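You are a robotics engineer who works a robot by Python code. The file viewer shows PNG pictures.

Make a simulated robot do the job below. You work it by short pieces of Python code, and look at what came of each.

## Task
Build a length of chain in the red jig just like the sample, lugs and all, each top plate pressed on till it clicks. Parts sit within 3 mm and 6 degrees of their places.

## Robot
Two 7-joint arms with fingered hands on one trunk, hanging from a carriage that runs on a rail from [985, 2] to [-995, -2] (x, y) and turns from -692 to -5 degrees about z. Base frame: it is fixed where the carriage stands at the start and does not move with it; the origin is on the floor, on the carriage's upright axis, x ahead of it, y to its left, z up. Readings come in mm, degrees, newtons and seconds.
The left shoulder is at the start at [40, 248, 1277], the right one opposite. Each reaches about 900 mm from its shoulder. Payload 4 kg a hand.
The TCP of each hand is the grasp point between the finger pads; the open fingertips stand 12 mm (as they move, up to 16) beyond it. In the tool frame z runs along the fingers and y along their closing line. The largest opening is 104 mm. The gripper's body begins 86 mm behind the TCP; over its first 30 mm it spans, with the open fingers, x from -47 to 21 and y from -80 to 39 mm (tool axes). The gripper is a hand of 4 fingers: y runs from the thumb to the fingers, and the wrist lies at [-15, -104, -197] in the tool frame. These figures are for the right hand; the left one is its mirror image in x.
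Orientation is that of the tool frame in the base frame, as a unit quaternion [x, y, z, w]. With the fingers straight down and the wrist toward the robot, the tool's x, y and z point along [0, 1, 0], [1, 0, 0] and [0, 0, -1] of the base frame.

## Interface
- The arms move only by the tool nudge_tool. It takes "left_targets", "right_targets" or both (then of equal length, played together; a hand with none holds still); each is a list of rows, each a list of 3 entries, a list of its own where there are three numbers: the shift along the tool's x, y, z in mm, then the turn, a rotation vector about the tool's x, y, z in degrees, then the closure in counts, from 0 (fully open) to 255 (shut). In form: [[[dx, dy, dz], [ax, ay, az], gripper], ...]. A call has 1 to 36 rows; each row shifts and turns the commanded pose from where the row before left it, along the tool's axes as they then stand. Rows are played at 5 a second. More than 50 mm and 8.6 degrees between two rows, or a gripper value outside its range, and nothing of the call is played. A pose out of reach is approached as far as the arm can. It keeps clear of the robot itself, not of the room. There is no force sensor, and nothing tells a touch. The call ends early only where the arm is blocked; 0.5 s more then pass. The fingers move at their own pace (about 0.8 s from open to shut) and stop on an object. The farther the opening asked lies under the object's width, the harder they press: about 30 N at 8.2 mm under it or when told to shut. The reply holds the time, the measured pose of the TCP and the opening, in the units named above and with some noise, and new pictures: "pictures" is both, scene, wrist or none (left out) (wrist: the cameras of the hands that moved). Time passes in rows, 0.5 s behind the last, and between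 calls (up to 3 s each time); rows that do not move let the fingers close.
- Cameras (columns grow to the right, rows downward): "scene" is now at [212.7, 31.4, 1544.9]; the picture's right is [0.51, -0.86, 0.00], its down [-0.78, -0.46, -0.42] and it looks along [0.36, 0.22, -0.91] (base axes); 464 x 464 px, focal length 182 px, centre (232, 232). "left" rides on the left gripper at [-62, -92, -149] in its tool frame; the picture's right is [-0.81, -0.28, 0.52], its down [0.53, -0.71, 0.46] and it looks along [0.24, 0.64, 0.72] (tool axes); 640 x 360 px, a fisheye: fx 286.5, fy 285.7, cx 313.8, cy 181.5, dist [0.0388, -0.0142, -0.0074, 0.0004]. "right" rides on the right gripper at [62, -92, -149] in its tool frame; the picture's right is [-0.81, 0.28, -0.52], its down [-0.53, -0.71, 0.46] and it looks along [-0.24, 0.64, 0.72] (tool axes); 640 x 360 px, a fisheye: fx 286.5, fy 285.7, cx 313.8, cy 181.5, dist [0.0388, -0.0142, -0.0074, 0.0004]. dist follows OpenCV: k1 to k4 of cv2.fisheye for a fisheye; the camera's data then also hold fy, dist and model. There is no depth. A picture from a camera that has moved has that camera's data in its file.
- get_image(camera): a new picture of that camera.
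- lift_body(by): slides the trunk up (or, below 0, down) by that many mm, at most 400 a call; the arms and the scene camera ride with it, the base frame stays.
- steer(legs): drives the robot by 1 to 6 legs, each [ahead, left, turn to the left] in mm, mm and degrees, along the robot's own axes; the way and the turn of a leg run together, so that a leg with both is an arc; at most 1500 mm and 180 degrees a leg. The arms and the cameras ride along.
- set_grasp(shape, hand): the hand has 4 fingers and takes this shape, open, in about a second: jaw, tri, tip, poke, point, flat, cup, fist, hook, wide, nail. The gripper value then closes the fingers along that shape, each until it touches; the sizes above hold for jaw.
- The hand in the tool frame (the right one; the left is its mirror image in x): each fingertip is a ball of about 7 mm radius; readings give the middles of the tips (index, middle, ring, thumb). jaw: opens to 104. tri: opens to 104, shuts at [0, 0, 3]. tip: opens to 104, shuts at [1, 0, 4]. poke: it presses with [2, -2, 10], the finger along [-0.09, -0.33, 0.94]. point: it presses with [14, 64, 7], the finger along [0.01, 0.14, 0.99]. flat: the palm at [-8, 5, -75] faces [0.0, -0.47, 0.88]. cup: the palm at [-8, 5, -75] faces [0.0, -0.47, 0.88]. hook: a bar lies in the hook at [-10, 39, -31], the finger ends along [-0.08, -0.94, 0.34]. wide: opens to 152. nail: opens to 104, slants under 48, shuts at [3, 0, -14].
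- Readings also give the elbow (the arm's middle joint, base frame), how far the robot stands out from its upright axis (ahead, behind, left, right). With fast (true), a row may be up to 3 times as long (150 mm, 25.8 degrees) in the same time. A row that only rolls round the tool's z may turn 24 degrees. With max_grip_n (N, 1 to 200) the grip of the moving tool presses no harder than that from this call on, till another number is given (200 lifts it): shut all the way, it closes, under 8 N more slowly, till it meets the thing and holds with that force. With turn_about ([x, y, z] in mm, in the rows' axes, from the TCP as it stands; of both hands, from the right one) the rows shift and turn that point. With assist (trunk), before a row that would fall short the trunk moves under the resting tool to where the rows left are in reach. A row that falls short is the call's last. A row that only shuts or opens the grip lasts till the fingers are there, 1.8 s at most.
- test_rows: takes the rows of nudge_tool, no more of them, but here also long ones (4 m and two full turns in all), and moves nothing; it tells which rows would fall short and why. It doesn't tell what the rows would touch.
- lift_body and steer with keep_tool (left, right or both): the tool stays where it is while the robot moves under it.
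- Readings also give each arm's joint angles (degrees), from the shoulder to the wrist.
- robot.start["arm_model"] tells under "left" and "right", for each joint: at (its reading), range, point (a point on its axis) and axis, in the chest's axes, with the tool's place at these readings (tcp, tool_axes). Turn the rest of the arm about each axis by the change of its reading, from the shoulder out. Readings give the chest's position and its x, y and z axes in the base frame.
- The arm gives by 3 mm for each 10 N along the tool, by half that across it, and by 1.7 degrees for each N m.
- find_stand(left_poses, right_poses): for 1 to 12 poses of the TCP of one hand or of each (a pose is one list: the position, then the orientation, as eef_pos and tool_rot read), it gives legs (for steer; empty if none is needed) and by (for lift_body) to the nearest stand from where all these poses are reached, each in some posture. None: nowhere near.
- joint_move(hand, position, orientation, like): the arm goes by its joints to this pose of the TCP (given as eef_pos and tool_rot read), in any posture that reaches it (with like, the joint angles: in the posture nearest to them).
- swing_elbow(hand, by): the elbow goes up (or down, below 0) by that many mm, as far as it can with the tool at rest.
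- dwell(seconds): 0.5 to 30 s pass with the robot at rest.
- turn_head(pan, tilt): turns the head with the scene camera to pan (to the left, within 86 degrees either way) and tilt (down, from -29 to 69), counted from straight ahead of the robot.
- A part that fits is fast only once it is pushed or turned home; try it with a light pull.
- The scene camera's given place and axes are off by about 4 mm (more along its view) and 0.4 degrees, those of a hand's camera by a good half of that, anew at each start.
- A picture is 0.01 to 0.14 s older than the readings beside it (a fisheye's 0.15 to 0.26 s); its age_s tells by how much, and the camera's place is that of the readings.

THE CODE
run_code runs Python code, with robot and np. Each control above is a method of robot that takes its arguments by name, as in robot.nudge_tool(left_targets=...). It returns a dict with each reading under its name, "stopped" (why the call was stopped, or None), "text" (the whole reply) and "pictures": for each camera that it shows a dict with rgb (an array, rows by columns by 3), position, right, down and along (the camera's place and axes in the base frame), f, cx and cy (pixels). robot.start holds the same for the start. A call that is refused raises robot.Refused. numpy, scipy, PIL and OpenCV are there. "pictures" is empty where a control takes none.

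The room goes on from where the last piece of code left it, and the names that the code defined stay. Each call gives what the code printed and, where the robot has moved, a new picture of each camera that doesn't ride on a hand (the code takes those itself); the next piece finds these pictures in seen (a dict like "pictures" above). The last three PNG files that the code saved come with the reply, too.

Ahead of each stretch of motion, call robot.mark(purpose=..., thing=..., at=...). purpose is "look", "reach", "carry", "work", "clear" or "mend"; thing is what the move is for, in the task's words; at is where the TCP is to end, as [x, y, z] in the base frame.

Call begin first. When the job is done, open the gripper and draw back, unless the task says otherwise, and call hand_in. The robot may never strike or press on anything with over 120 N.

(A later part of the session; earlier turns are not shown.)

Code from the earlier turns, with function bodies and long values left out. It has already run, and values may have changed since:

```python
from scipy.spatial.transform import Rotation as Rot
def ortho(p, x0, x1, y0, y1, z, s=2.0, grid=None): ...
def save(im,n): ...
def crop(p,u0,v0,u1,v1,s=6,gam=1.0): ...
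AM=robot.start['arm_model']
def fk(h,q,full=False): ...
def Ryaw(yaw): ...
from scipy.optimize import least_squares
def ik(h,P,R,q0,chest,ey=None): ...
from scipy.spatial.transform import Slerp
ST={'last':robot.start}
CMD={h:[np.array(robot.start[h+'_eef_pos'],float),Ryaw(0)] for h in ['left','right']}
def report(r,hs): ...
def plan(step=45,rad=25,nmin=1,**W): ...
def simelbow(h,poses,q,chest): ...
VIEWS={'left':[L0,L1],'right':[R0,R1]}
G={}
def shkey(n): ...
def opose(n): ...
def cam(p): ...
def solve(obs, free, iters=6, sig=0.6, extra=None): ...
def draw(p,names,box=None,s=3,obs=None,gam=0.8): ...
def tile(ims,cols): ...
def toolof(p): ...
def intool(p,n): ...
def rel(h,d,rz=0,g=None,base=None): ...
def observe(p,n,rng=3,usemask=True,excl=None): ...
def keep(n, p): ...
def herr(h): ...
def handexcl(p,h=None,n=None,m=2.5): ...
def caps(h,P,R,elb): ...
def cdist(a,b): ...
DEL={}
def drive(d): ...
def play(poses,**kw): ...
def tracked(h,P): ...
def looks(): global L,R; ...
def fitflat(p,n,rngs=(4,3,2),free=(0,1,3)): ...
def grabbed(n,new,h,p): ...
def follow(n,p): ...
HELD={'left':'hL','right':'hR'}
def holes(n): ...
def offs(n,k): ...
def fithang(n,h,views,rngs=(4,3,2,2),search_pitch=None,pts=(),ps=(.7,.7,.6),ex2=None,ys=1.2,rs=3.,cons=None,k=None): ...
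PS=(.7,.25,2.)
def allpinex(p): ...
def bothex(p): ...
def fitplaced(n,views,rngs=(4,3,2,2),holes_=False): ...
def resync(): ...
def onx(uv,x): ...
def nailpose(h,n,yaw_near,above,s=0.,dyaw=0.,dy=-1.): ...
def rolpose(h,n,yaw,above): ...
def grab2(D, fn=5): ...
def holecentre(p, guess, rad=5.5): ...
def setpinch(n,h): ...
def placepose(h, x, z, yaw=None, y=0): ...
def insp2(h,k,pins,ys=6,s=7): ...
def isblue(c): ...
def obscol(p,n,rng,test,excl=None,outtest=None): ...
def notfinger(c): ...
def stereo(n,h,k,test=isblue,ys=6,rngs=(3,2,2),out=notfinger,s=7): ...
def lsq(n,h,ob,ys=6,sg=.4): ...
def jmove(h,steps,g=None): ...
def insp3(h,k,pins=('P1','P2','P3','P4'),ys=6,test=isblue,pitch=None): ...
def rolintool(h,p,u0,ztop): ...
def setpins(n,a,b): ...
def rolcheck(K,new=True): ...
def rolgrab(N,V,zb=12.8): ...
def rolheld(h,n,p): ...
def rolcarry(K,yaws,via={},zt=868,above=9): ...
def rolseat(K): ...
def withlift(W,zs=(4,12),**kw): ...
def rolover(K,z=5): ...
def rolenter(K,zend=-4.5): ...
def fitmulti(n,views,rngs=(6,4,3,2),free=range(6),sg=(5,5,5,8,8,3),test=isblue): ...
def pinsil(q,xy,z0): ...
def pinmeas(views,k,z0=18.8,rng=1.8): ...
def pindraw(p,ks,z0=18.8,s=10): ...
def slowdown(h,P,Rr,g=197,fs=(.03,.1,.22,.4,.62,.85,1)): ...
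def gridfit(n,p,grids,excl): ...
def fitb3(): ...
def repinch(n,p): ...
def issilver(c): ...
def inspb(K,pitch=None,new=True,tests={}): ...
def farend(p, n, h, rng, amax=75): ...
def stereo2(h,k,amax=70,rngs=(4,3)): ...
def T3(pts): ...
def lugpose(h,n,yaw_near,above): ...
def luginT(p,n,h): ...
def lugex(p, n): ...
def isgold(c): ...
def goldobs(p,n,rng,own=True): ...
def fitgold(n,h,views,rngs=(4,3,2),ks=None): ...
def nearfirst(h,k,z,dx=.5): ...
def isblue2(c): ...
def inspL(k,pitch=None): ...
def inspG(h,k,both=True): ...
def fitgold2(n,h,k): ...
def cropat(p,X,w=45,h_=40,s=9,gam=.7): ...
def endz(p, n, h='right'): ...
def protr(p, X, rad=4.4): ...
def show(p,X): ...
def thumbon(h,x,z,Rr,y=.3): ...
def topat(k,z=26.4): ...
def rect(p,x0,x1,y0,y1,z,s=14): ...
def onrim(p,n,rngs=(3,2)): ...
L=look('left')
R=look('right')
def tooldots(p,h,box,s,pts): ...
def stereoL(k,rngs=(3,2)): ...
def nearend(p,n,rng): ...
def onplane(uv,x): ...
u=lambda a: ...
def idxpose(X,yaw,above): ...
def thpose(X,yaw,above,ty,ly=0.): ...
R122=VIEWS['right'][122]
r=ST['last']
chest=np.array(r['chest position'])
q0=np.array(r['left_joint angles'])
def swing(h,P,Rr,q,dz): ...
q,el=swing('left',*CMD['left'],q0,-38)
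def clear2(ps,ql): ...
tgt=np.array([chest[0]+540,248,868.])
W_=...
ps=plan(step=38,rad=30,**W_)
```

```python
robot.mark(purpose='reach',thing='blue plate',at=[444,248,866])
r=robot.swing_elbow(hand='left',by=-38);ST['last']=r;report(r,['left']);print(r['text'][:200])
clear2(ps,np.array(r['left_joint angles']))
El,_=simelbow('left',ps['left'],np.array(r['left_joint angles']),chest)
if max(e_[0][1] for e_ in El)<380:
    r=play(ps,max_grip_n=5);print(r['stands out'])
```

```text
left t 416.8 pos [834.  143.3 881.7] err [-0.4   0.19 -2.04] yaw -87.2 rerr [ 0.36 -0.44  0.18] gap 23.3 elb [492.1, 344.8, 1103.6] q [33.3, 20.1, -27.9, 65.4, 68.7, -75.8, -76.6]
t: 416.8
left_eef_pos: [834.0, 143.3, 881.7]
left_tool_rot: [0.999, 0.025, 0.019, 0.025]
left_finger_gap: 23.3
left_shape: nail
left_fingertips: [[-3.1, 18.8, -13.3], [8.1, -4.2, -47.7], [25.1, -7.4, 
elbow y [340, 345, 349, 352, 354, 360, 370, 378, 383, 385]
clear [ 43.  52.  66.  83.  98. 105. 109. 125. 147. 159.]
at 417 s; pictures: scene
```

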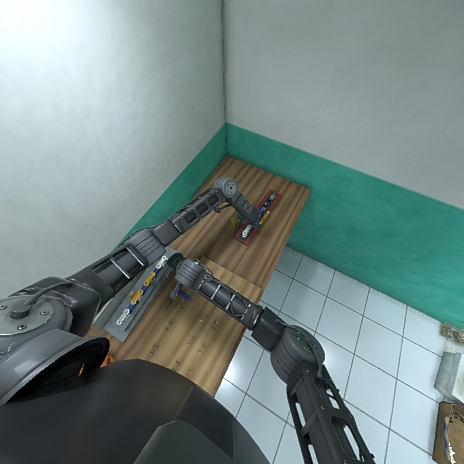

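```python
r=robot.swing_elbow(hand='left',by=-16);ST['last']=r;report(r,['left'])
clear2(ps,np.array(r['left_joint angles']))
El,_=simelbow('left',ps['left'],np.array(r['left_joint angles']),chest)
if max(e_[0][1] for e_ in El)<368:
    r=play(ps,max_grip_n=5);print(r['stands out'])
    if r['left_elbow'][1]<385:
        drive(-350);looks()
        o=fitflat(L,'b3',(8,5,3,2));c,sk=intool(L,'b3');print(c-DEL['left'],sk,herr('left'))
        save(tile([draw(L,['b3'],[230,120,470,340],4,[o]),ortho(cam(L),370,530,180,290,809,6,10)],2),'a.png')
```

```text
left t 417.8 pos [833.6 142.6 881.5] err [-0.8  -0.51 -2.24] yaw -87.2 rerr [ 0.36 -0.44  0.18] gap 23.3 elb [490.4, 311.6, 1089.3] q [30.7, 14.3, -17.7, 65.4, 59.6, -81.1, -79.2]
elbow y [312, 315, 316, 316, 315, 318, 324, 329, 331, 331]
clear [ 18.  27.  41.  59.  75.  97. 109. 125. 147. 159.]
left t 420.4 pos [791.6 247.4 864.1] err [-2.3 -0.6 -3.9] yaw -29.7 rerr [-0.03 -0.41  0.26] gap 23.3 elb [358.4, 341.2, 1042.9] q [4.5, 17.5, -3.5, 95.1, 33.3, -63.9, -25.8]
right t 420.4 pos [592.5  21.2 876.5] err [ 3.6 -3.8  1.5] yaw 85.5 rerr [ 0.56 -0.25  0.53] gap 24.1 elb [490.3, -411.3, 1152.7] q [46.6, 34.5, -88.2, 108.5, 56.9, -43.5, -14.1]
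[589.0, 94.0, 407.0, 470.0]
chest [-96.6, 0.9, 1346.5] [589.0, 94.0, 407.0, 470.0]
left t 423.3 pos [446.3 244.4 865.1] err [-1.43 -0.96 -2.9 ] yaw -29.9 rerr [-0.07 -0.57  0.29] gap 23.3 elb [12.3, 341.7, 1039.8] q [4.5, 17.6, -3.5, 95.1, 33.3, -64.0, -25.9]
right t 423.3 pos [244.7  19.6 876.6] err [ 2.72 -3.45  1.6 ] yaw 85.3 rerr [ 0.45 -0.25  0.49] gap 24.1 elb [140.8, -414.7, 1152.7] q [46.6, 34.4, -88.2, 108.5, 56.9, -43.5, -14.1]
b3 [443.39 237.6    0.    86.65   0.     0.  ] 80 0.27
[-7.1   2.05 55.07] -26.582583238640375 [-2.23 -0.32 -3.83]
at 424 s; pictures: scene, a.png
```

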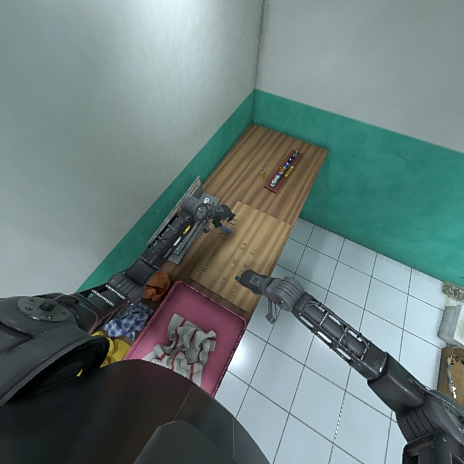

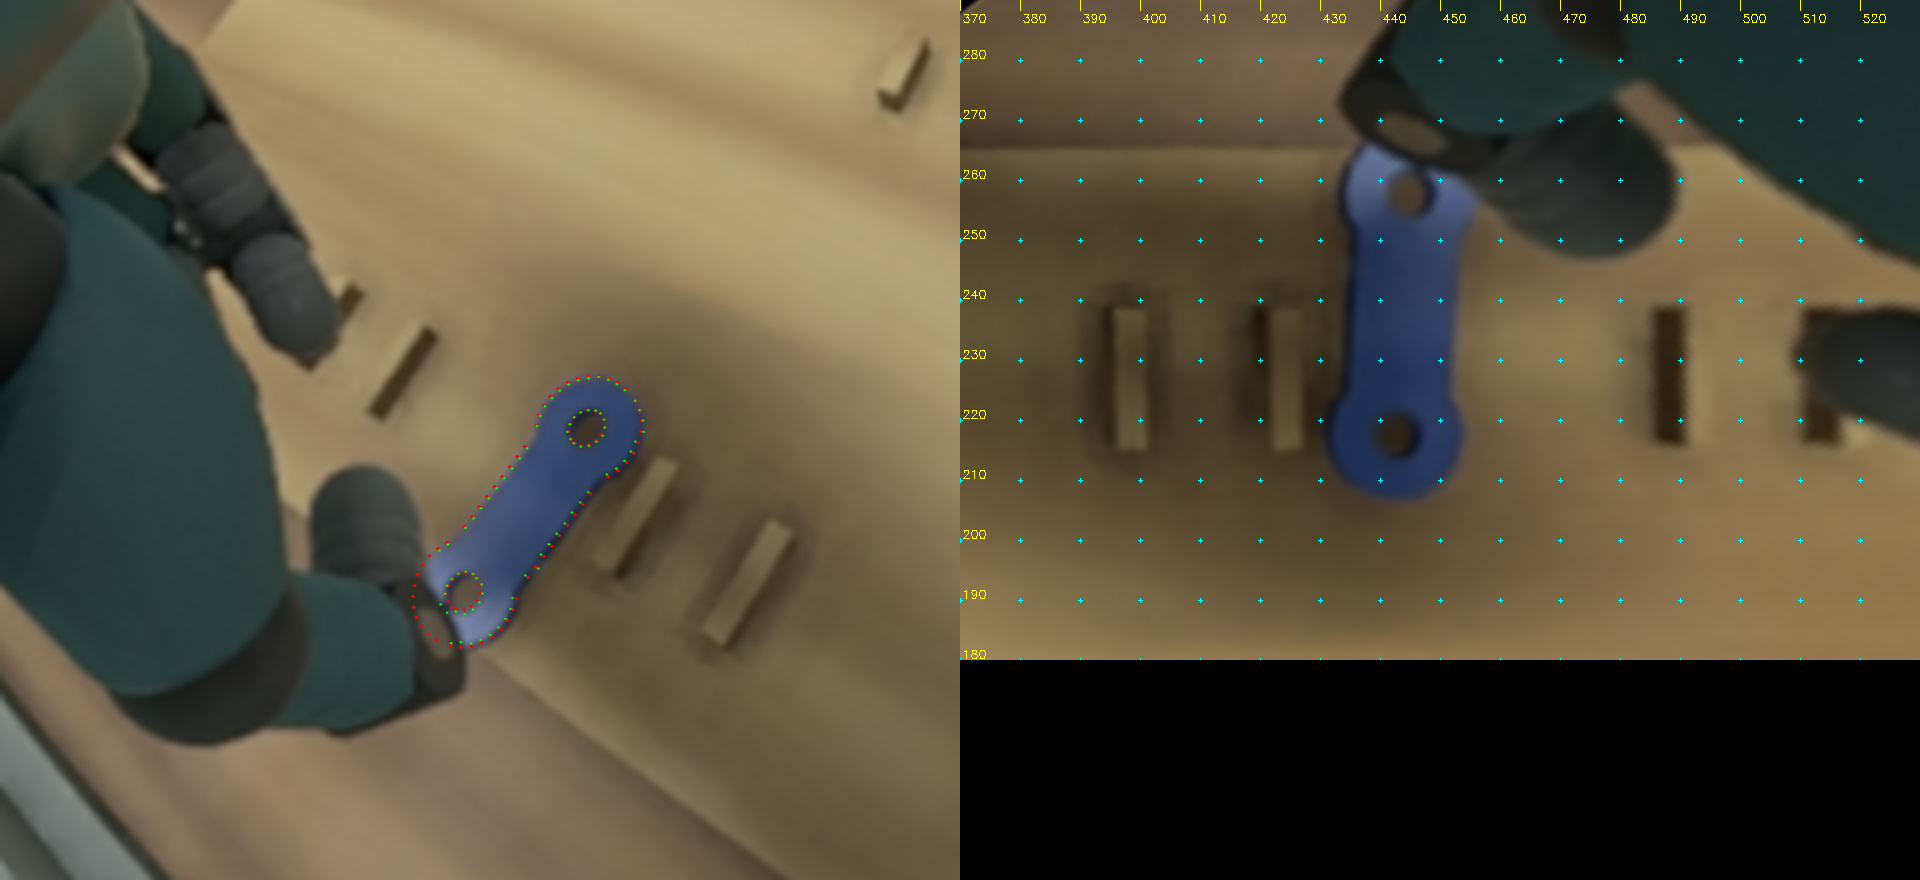

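```python
h='left';print(L['rd']['left_fingertips'])
def thL(X,yaw,above,tilt=-5.,zs=809.06):
    Rr=Ryaw(yaw)@Rot.from_euler('x',tilt,degrees=True).as_matrix();return np.array([X[0],X[1],zs+8.3+above])-Rr@(np.array([-2.6,-19.2,-15.2])+DEL['left']*[1,1,0]),Rr
Ps,Rs_=thL((424.5,256.8),-30,7);Ps=tracked(h,Ps)
robot.mark(purpose='reach',thing='blue plate',at=(Ps+herr(h)).round(0).tolist())
play({h:slowdown(h,Ps,Rs_,197,fs=(.15,.42,.7,.9,1))},max_grip_n=20);looks()
o=fitflat(L,'b3',(5,3,2));P_,Rt=toolof(L);tp=[P_+Rt@(np.array(L['rd']['left_fingertips'][i])+DEL[h]) for i in (0,3)];print(tp,herr(h))
save(tile([draw(L,['b3'],[230,120,470,340],4,[o]),ortho(cam(L),370,530,180,290,809,6,10)],2),'a.png')
```

```text
[[-3.1, 18.8, -13.3], [8.1, -4.2, -47.7], [25.1, -7.4, -56.1], [-2.8, -19.7, -15.3]]
left t 425.8 pos [445.6 247.2 811.8] err [-0.98 -2.21 -2.98] yaw -29.9 rerr [-0.3  -0.46  0.06] gap 23.3 elb [-6.0, 340.1, 1036.3] q [1.7, 16.8, -3.0, 87.6, 39.2, -51.3, -34.3]
b3 [442.4  236.28   0.    87.66   0.     0.  ] 56 0.26
[array([457.01, 235.23, 825.8 ]), array([423.8 , 254.72, 823.97])] [-2.26 -2.57 -4.01]
at 426 s; pictures: scene, a.png
```

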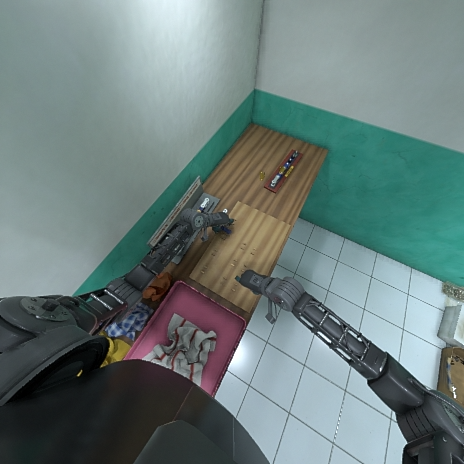

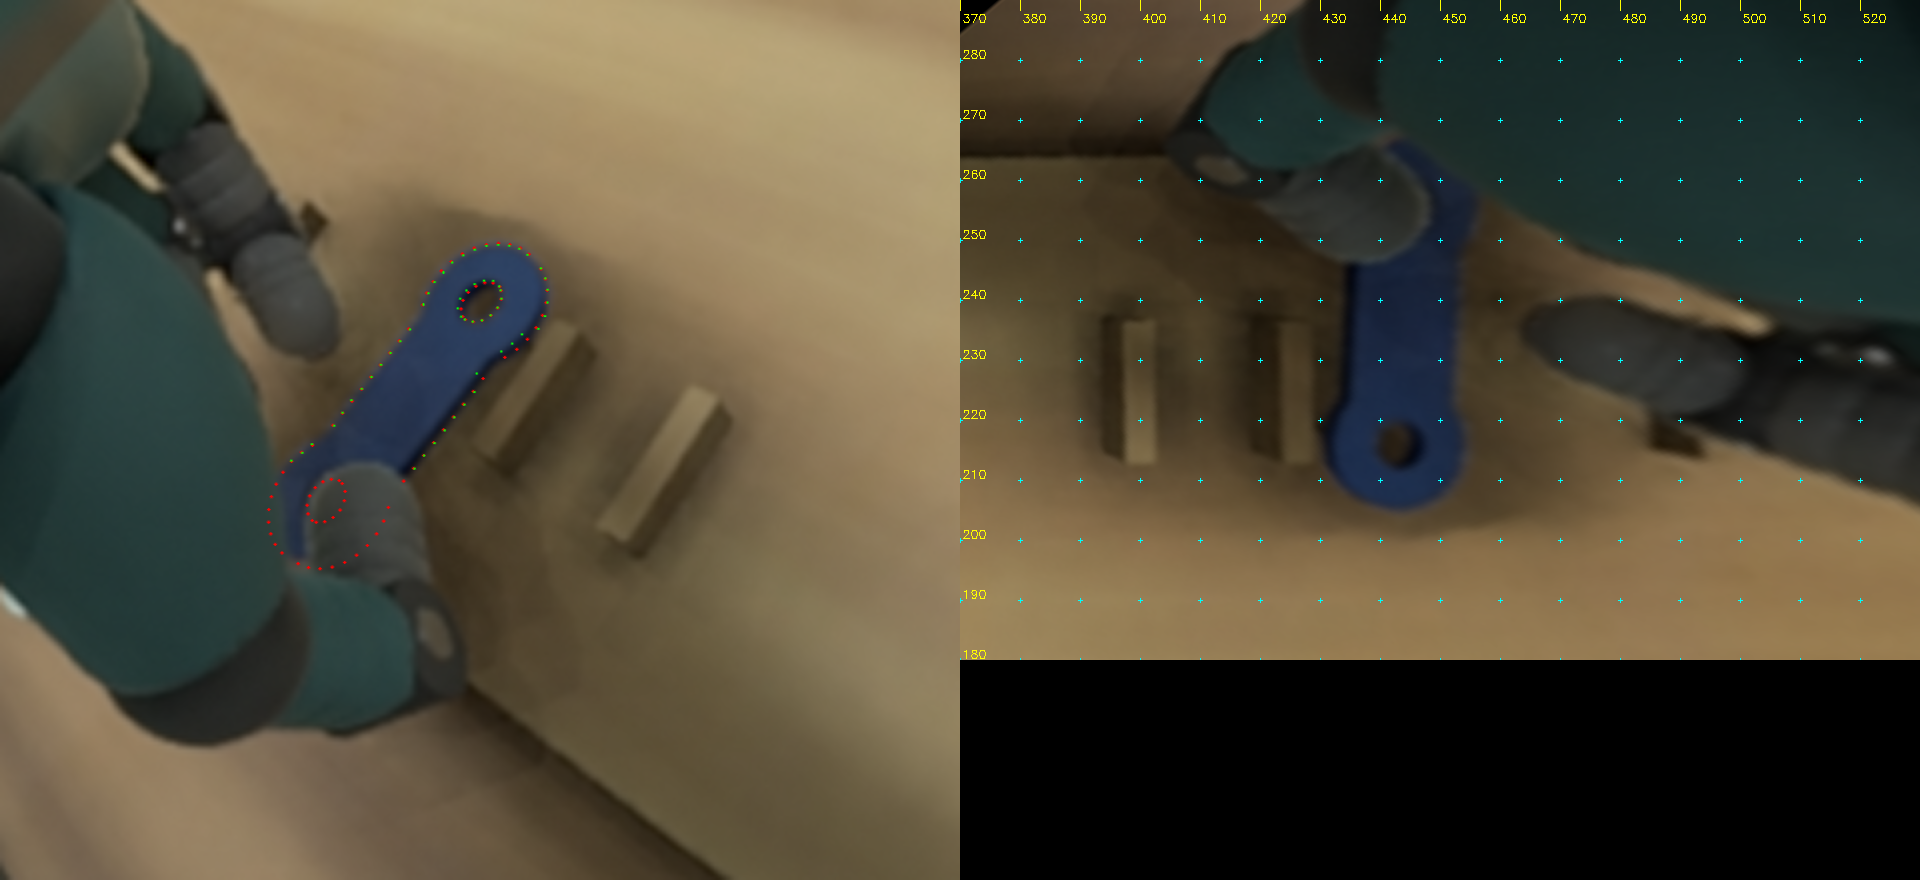

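```python
P0,R0=CMD[h];g_old=G['b3'].copy();G['b3'][:2]=[449.2,235.2];G['b3'][3]=65
Pg,Rg=nailpose(h,'b3',-25,8,dyaw=-5);Pg=tracked(h,Pg);Rh=Slerp([0,1],Rot.from_matrix([R0,Rg]))(.5).as_matrix()
rows=[(P0+d,R0,197) for d in np.array([[0,.8,-4.5],[0,.8,-7.2],[5,.6,-7.2],[11.5,.2,-7.2],[17,-.2,-7.2],[17,-.2,-7.2],[15,0,-3]])]
rows+=[((rows[-1][0]+Pg)/2+[0,0,2],Rh,197),(Pg,Rg,197)]
robot.mark(purpose='work',thing='blue plate',at=(Pg+herr(h)).round(0).tolist())
play({h:rows},max_grip_n=20);looks()
o=fitflat(L,'b3',(9,6,4,3,2));c,sk=intool(L,'b3');print(c-DEL['left'],sk,herr('left'),L['rd']['left_fingertips'])
save(tile([draw(L,['b3'],[230,120,470,340],4,[o]),ortho(cam(L),370,530,180,290,809,6,10)],2),'a.png')
```

```text
left t 428.5 pos [452.3 239.5 811.2] err [-2.37 -0.62 -3.17] yaw -29.7 rerr [-0.38 -0.48  0.26] gap 23.3 elb [15.0, 331.4, 1038.2] q [5.8, 15.8, -5.4, 85.3, 33.6, -55.9, -29.5]
b3 [452.03 237.07   0.    67.53   0.     0.  ] 48 0.13
[-1.62  1.    1.29] -7.201790422038158 [-1.88 -0.88 -4.01] [[-3.1, 18.8, -13.3], [8.1, -4.2, -47.7], [25.1, -7.4, -56.1], [-2.8, -19.7, -15.3]]
at 429 s; pictures: scene, a.png
```

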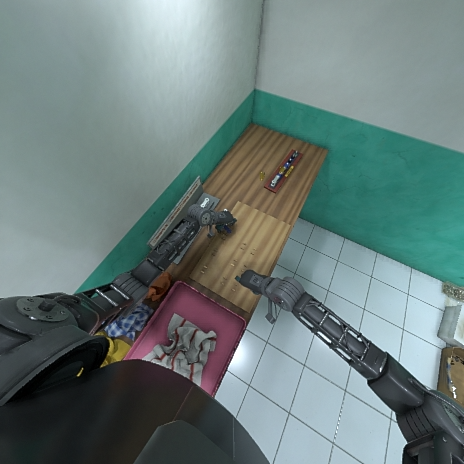

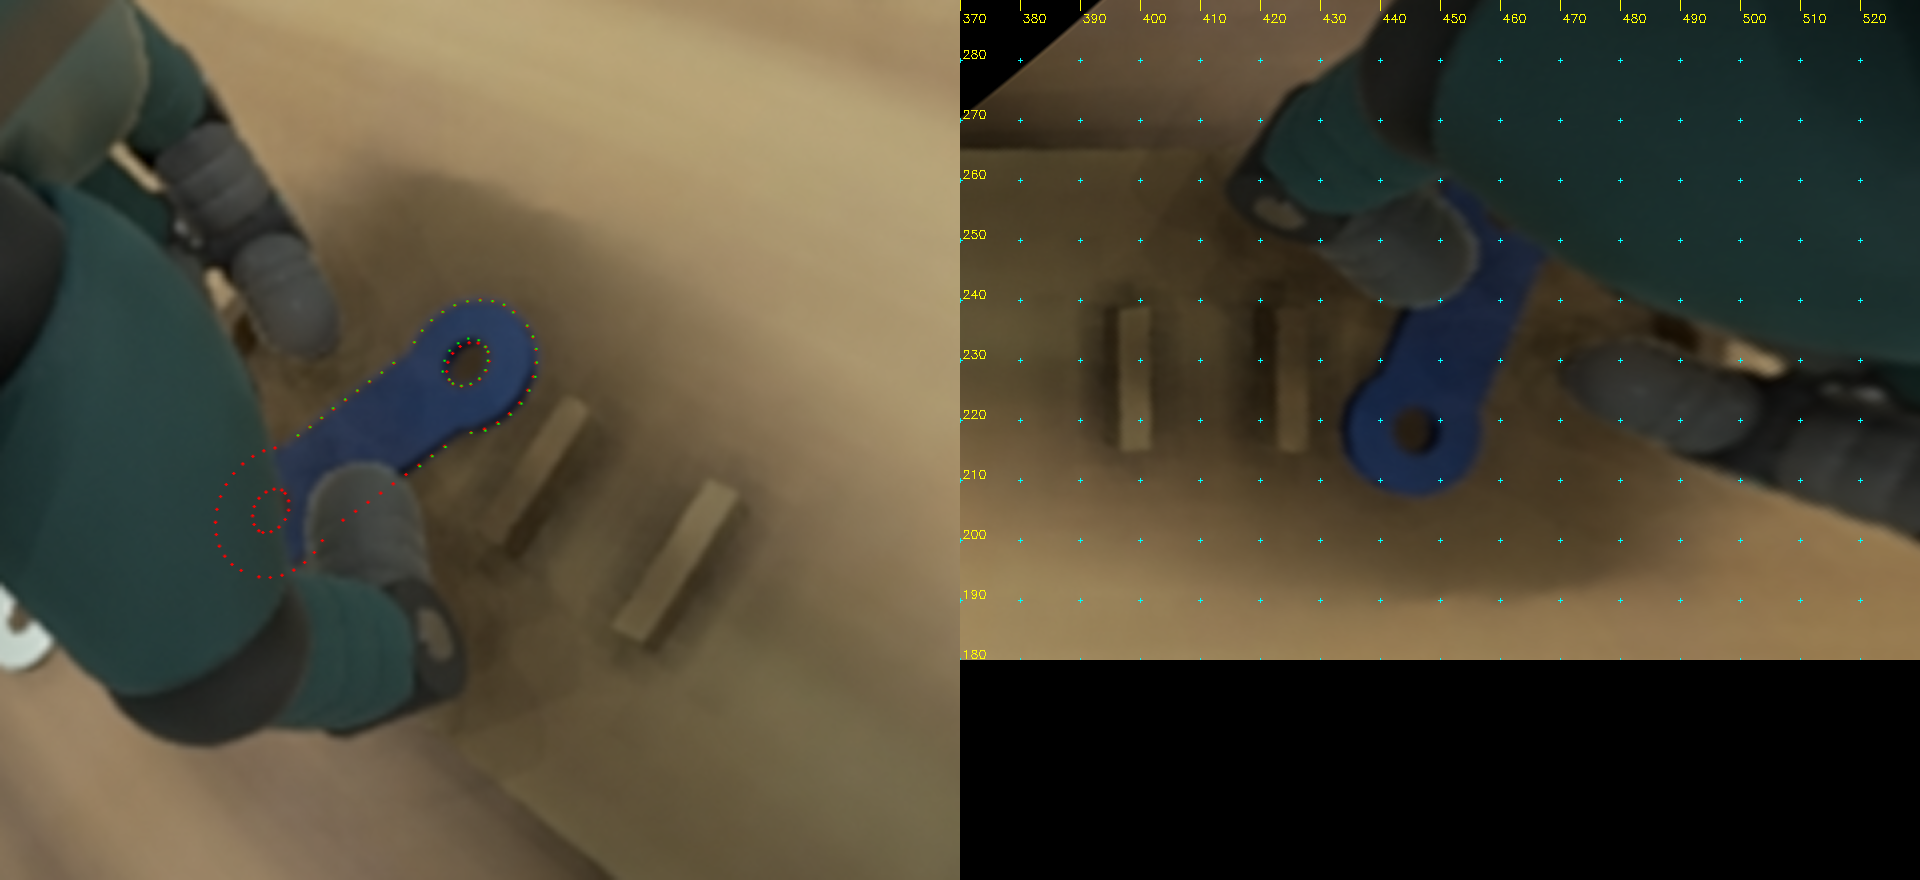

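```python
Lpre=L
robot.mark(purpose='reach',thing='blue plate',at=(CMD[h][0]+herr(h)+[1,1,-8]).round(0).tolist())
grab2({'left':([1.7,.5,8.0],2.0)})
grabbed('b3','hL','left',L)
for rng in (5,3,2):
    o=observe(L,'hL',rng,False,handexcl(L,'left','hL'));solve([o],{'hL':([0,1,3],None,5)},2)
c,sk=intool(L,'hL');print(G['hL'],c-DEL['left'],sk,herr(h))
save(tile([crop(Lpre,270,130,430,300,6,.8),draw(L,['hL'],[270,130,430,300],6,[o])],2),'a.png')
```

```text
left t 431.0 pos [455.5 239.6 803.4] err [-0.45 -1.75 -0.97] yaw -29.7 rerr [-0.23 -0.53  0.26] gap 7.8 elb [18.0, 328.7, 1039.0] q [6.3, 15.6, -5.7, 83.3, 34.1, -54.5, -30.4]
[(4.6, [[-4.1, 6.8, -14.8], [7.9, -2.6, -55.2], [24.8, -5.8, -62.8], [-2.6, -9.6, -17.3]])]
[452.06 237.02 809.06  70.     0.     0.  ] [-3.   -0.03 -5.44] -9.731525488543156 [-1.47 -1.51 -0.73]
at 432 s; pictures: scene, a.png
```

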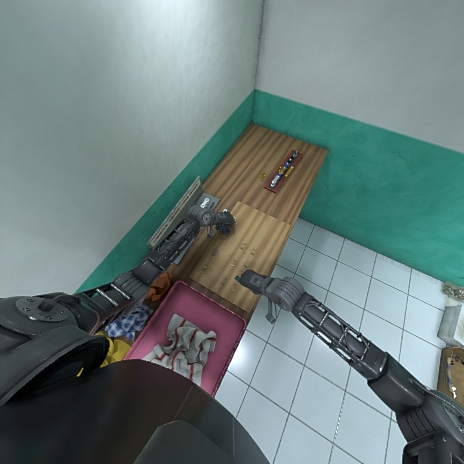

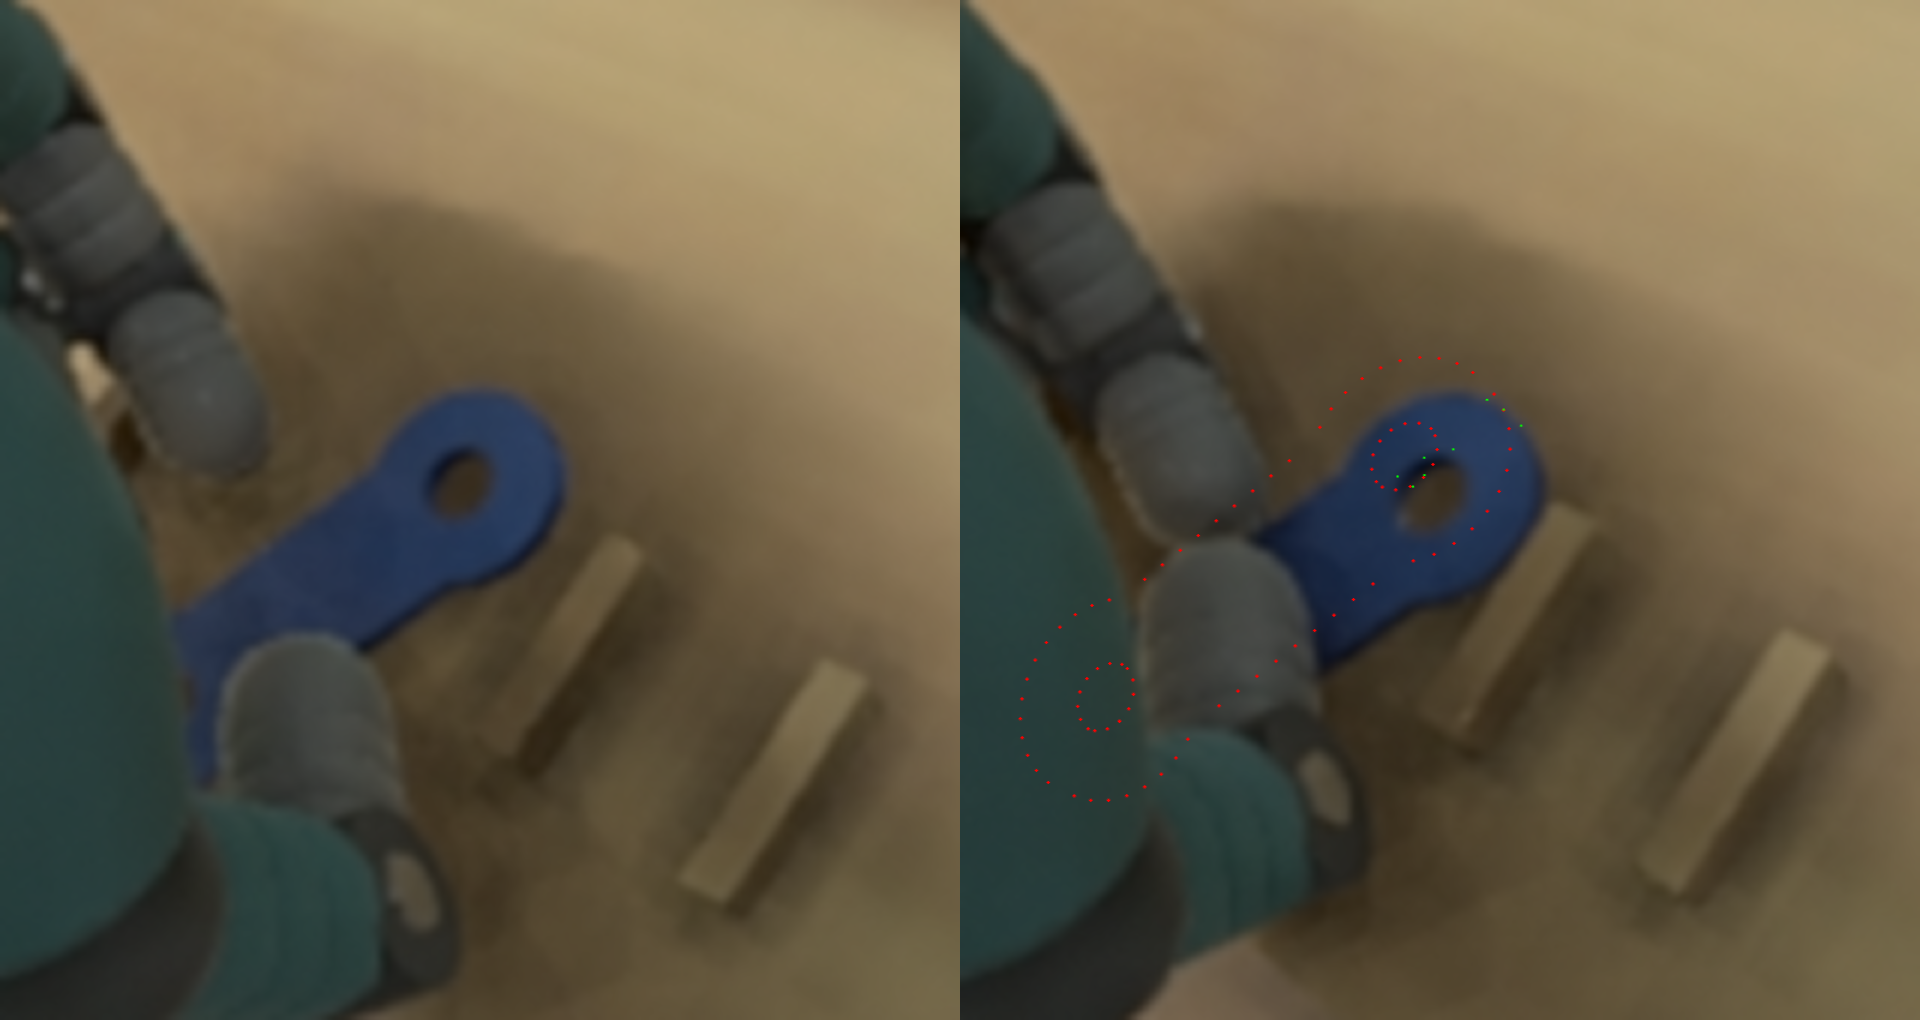

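```python
robot.mark(purpose='mend',thing='blue plate',at=(CMD[h][0]+herr(h)+[-3,2,6]).round(0).tolist())
P0,R0=CMD[h];Rn=R0@Rot.from_euler('x',-2.5,degrees=True).as_matrix()
play({h:[(P0+[0,0,4.5],R0,232),(P0+R0@[0,-2,-8.5],Rn,197),(P0+R0@[0,-4.5,-9],Rn,197),(P0+R0@[0,-4.5,-9],Rn,197)]},max_grip_n=5);looks()
G['b3'][:2]=[448,239.5];o=fitflat(L,'b3',(9,6,4,3,2));c,sk=intool(L,'b3');print(c-DEL['left'],sk,herr('left'),L['rd']['left_fingertips'])
P_,Rt=toolof(L);print([P_+Rt@(np.array(L['rd']['left_fingertips'][i])+DEL[h]) for i in (0,3)])
save(tile([draw(L,['b3'],[230,120,470,340],4,[o]),ortho(cam(L),370,530,180,290,809,6,10)],2),'a.png')
```

```text
left t 432.5 pos [449.2 241.4 809.7] err [-2.85 -2.2  -3.67] yaw -29.9 rerr [-0.02 -0.68  0.17] gap 22.6 elb [6.7, 332.3, 1037.4] q [3.8, 16.3, -4.7, 86.3, 35.8, -53.0, -31.4]
b3 [443.68 238.37   0.    68.22   0.     0.  ] 47 0.24
[-3.78 -2.25  0.17] -7.9087745397982445 [-3.72 -2.79 -3.96] [[-2.7, 19.0, -12.7], [8.4, -4.5, -48.1], [24.7, -7.4, -56.1], [-2.3, -20.7, -14.6]]
[array([462.01, 229.1 , 823.08]), array([427.68, 249.13, 822.8 ])]
at 433 s; pictures: scene, a.png
```

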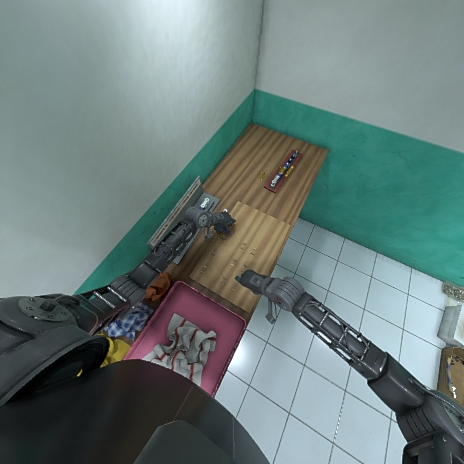

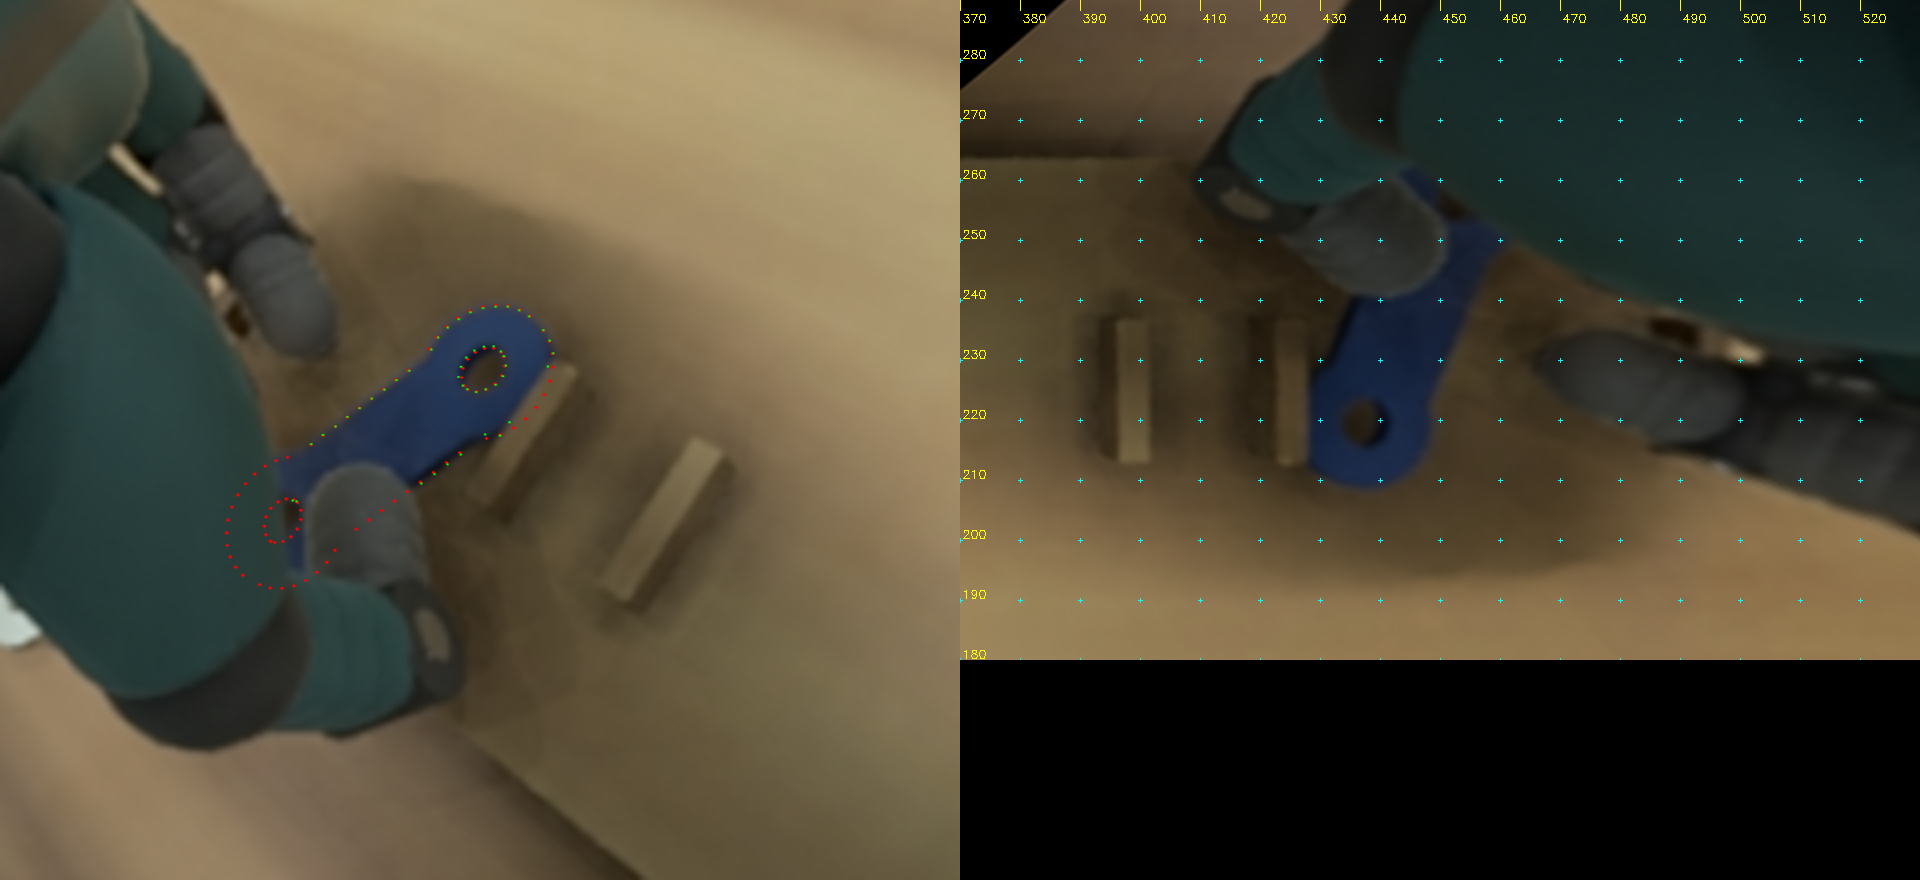

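```python
e0=herr(h).copy();P0,R0=CMD[h]
Rn=Rot.from_euler('z',3,degrees=True).as_matrix()@R0@Rot.from_euler('x',.7,degrees=True).as_matrix()
piv=np.array([-3.5,-1,-7.]);Pn=P0+R0@piv-Rn@piv+R0@[-.4,-1.0,0]
play({h:[(Pn-[0,0,4],Rn,197),(Pn-[0,0,7],Rn,197),(Pn-[0,0,9.2],Rn,197)]},max_grip_n=5);looks()
o=fitflat(L,'b3',(4,3,2));c,sk=intool(L,'b3');print(c-DEL['left'],sk,'herr change',herr('left')-e0,L['rd']['left_fingertips'])
P_,Rt=toolof(L);print([P_+Rt@(np.array(L['rd']['left_fingertips'][i])+DEL[h]) for i in (0,3)],np.degrees(Rt[2,1]))
save(draw(L,['b3'],[270,130,430,300],6,[o]),'a.png')
```

```text
left t 433.9 pos [447.9 243.6 802.6] err [-2.88 -0.34 -1.51] yaw -26.9 rerr [-0.11 -0.17  0.09] gap 22.8 elb [6.7, 326.8, 1033.7] q [3.7, 15.2, -4.4, 85.6, 32.7, -52.7, -28.2]
b3 [442.79 239.17   0.    66.58   0.     0.  ] 45 0.33
[-4.61 -1.46 -8.77] -3.5501139704763602 herr change [0.22 1.65 0.23] [[-2.7, 19.0, -12.7], [8.4, -4.5, -48.1], [24.7, -7.4, -56.1], [-2.3, -20.7, -14.6]]
[array([461.76, 231.65, 813.7 ]), array([426.52, 250.03, 814.23])] 1.9803361074027193
at 434 s; pictures: scene, a.png
```

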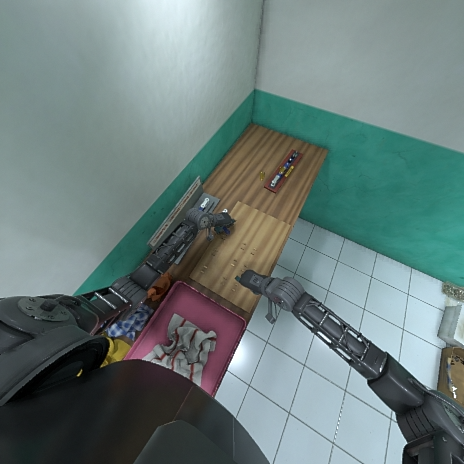

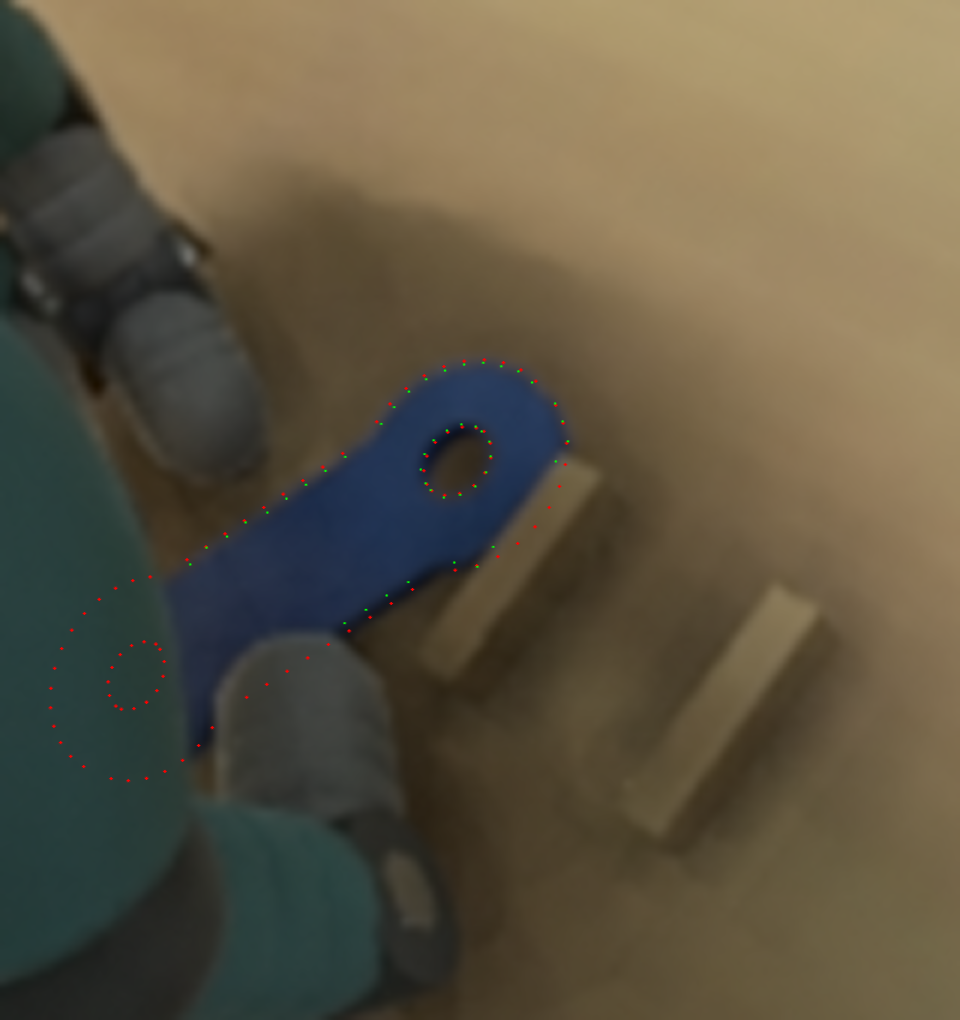

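```python
g0=G['b3'].copy();o=fitflat(L,'b3',(3,2),free=(0,1,2,3));print(intool(L,'b3')[0]-DEL[h]);G['b3'][:]=g0
Lpre=L
play({h:[rel(h,[0,0,.4],g=255)]},max_grip_n=5);looks();looks();print(L['rd']['left_finger_gap'],L['rd']['left_fingertips'],L['rd']['left_eef_pos'],CMD[h][0])
grabbed('b3','hL','left',L)
for rng in (6,4,3,2):
    o=observe(L,'hL',rng,False,handexcl(L,'left','hL'));solve([o],{'hL':([0,1,3],None,5)},2)
c,sk=intool(L,'hL');print(G['hL'],c-DEL['left'],sk,herr(h))
save(tile([crop(Lpre,270,130,430,300,6,.8),draw(L,['hL'],[270,130,430,300],6,[o])],2),'a.png')
```

```text
b3 [445.15 238.79  -3.05  66.51   0.     0.  ] 45 0.26
[-3.89  0.71 -5.64]
left t 435.3 pos [449.2 245.3 802.6] err [-1.6   1.37 -1.11] yaw -26.8 rerr [-0.05 -0.27  0.19] gap 14.3 elb [6.7, 326.8, 1033.7] q [3.8, 15.2, -4.4, 85.4, 32.8, -52.6, -28.3]
12.5 [[-4.2, 13.1, -13.7], [8.5, -4.2, -55.1], [24.4, -6.1, -62.6], [-3.0, -15.5, -14.6]] [447.5, 244.3, 802.5] [450.8  243.93 803.71]
[444.51 239.44 809.06  65.6    0.     0.  ] [-5.67 -0.65 -8.43] -2.464569890056225 [-2.03  0.44 -3.02]
at 436 s; pictures: scene, a.png
```

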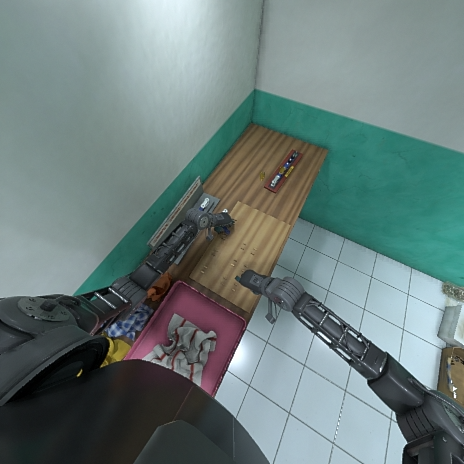

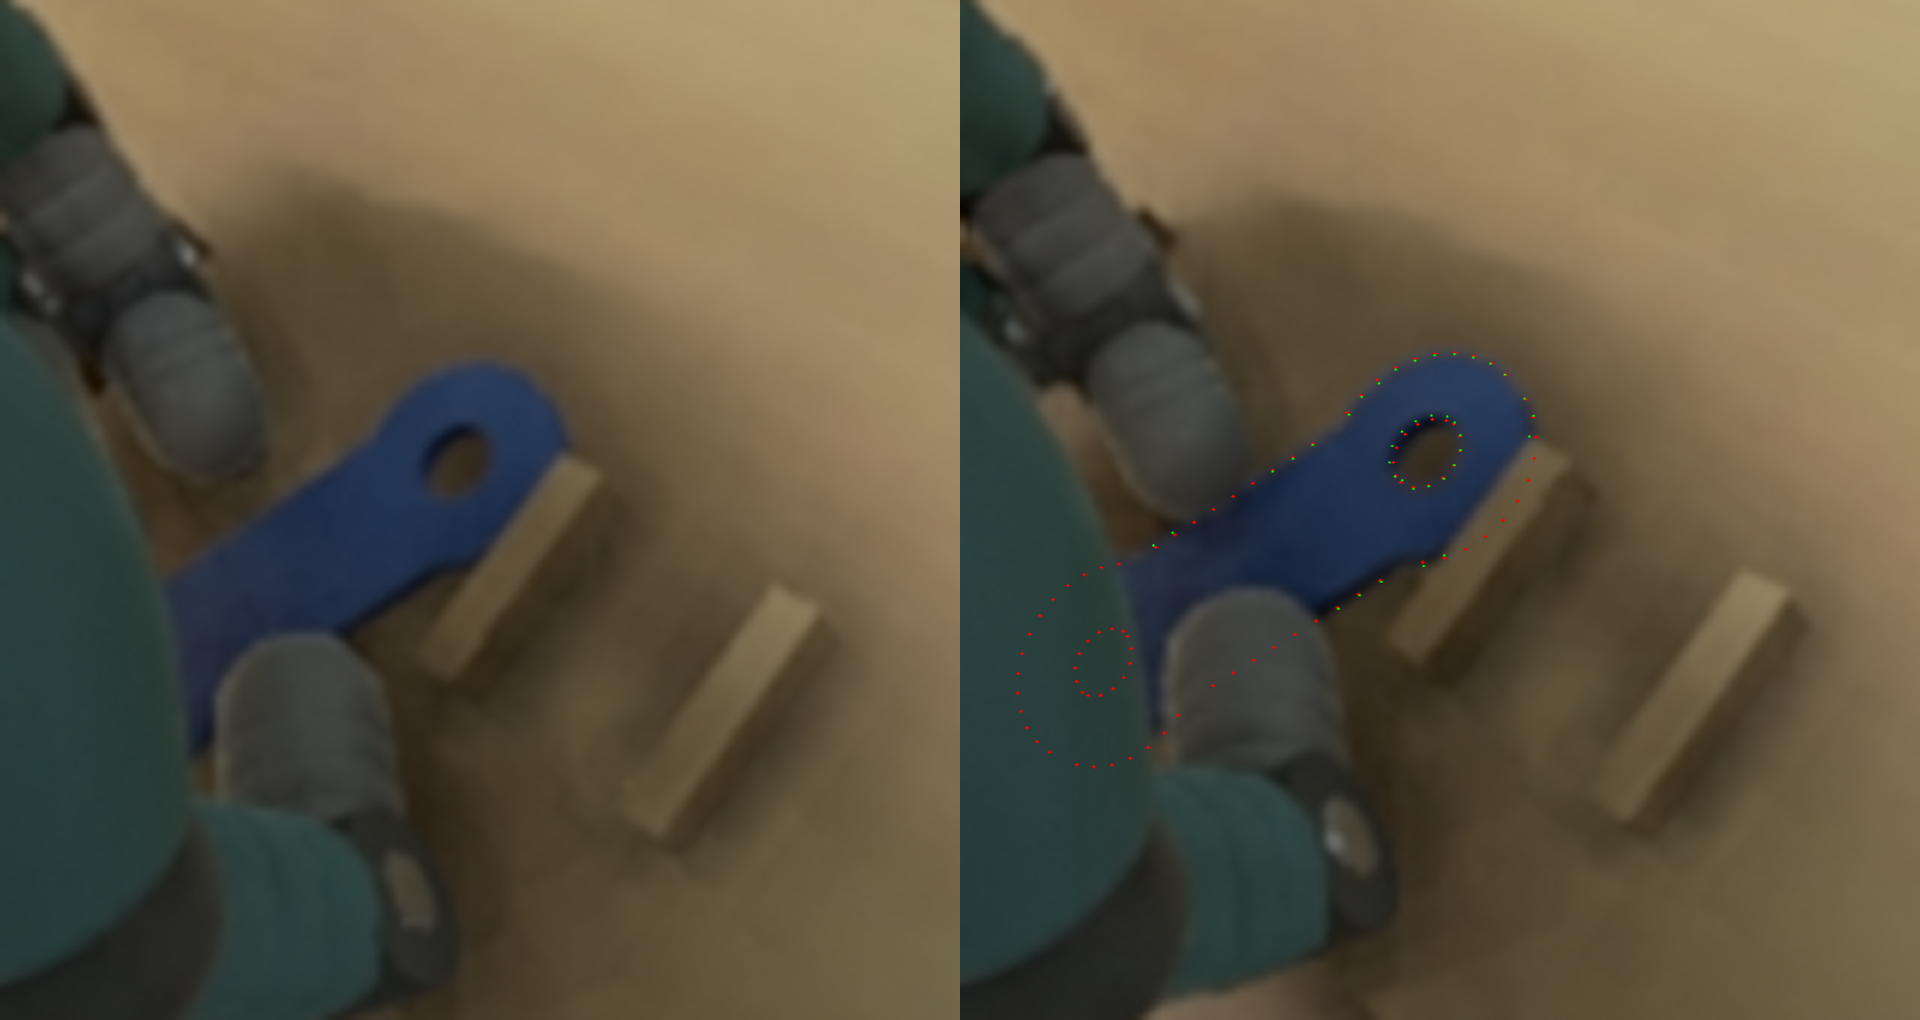

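```python
g0=G['hL'].copy();o=fitflat(L,'hL',(3,2),free=(0,1,2,3));print(intool(L,'hL')[0]-DEL[h])
keep('hL',L);setpinch('hL','left');HELD['left']='hL'
P0,R0=CMD[h];robot.mark(purpose='carry',thing='blue plate',at=(P0+herr(h)+[2,0,28]).round(0).tolist())
play({h:[(P0+[dx,0,z],R0,255) for dx,z in ((0,3),(.5,7),(1,13),(1.5,21),(2,28))]},max_grip_n=5);looks()
print(L['rd']['left_finger_gap'],L['rd']['left_fingertips'])
follow('hL',L);ob=fithang('hL','left',[L],ps=PS,ys=8,rs=5,search_pitch=range(-40,41,3));print([x.round(1) for x in holes('hL')])
save(tile([crop(L,270,130,430,300,6,.8),draw(L,['hL'],[270,130,430,300],6,ob)],2),'a.png')
```

```text
hL [444.02 239.54 809.73  65.61   0.     0.  ] 38 0.24
[-5.81 -1.11 -9.11]
hL pinch at [ 2.8  -0.08  1.2 ]
left t 437.8 pos [449.6 243.5 828.8] err [-3.2  -0.43 -2.91] yaw -26.8 rerr [-0.01 -0.11  0.19] gap 11.5 elb [6.6, 327.5, 1032.4] q [3.6, 15.1, -3.1, 89.9, 31.7, -56.9, -26.7]
11.5 [[-3.6, 11.9, -12.7], [8.4, -2.3, -56.9], [24.8, -5.4, -64.0], [-3.0, -15.5, -14.6]]
hL [445.5  240.03 834.82  64.75 -13.02   0.25] sd [0.3  0.16 0.71 2.15 2.7  2.05] [(42, 0.18)] pinch now [-3.74 -1.8  -8.93] y axis [-1.72 -2.38]
[array([437.2, 222.4, 830.3]), array([453.8, 257.7, 839.3])]
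at 438 s; pictures: scene, a.png
```

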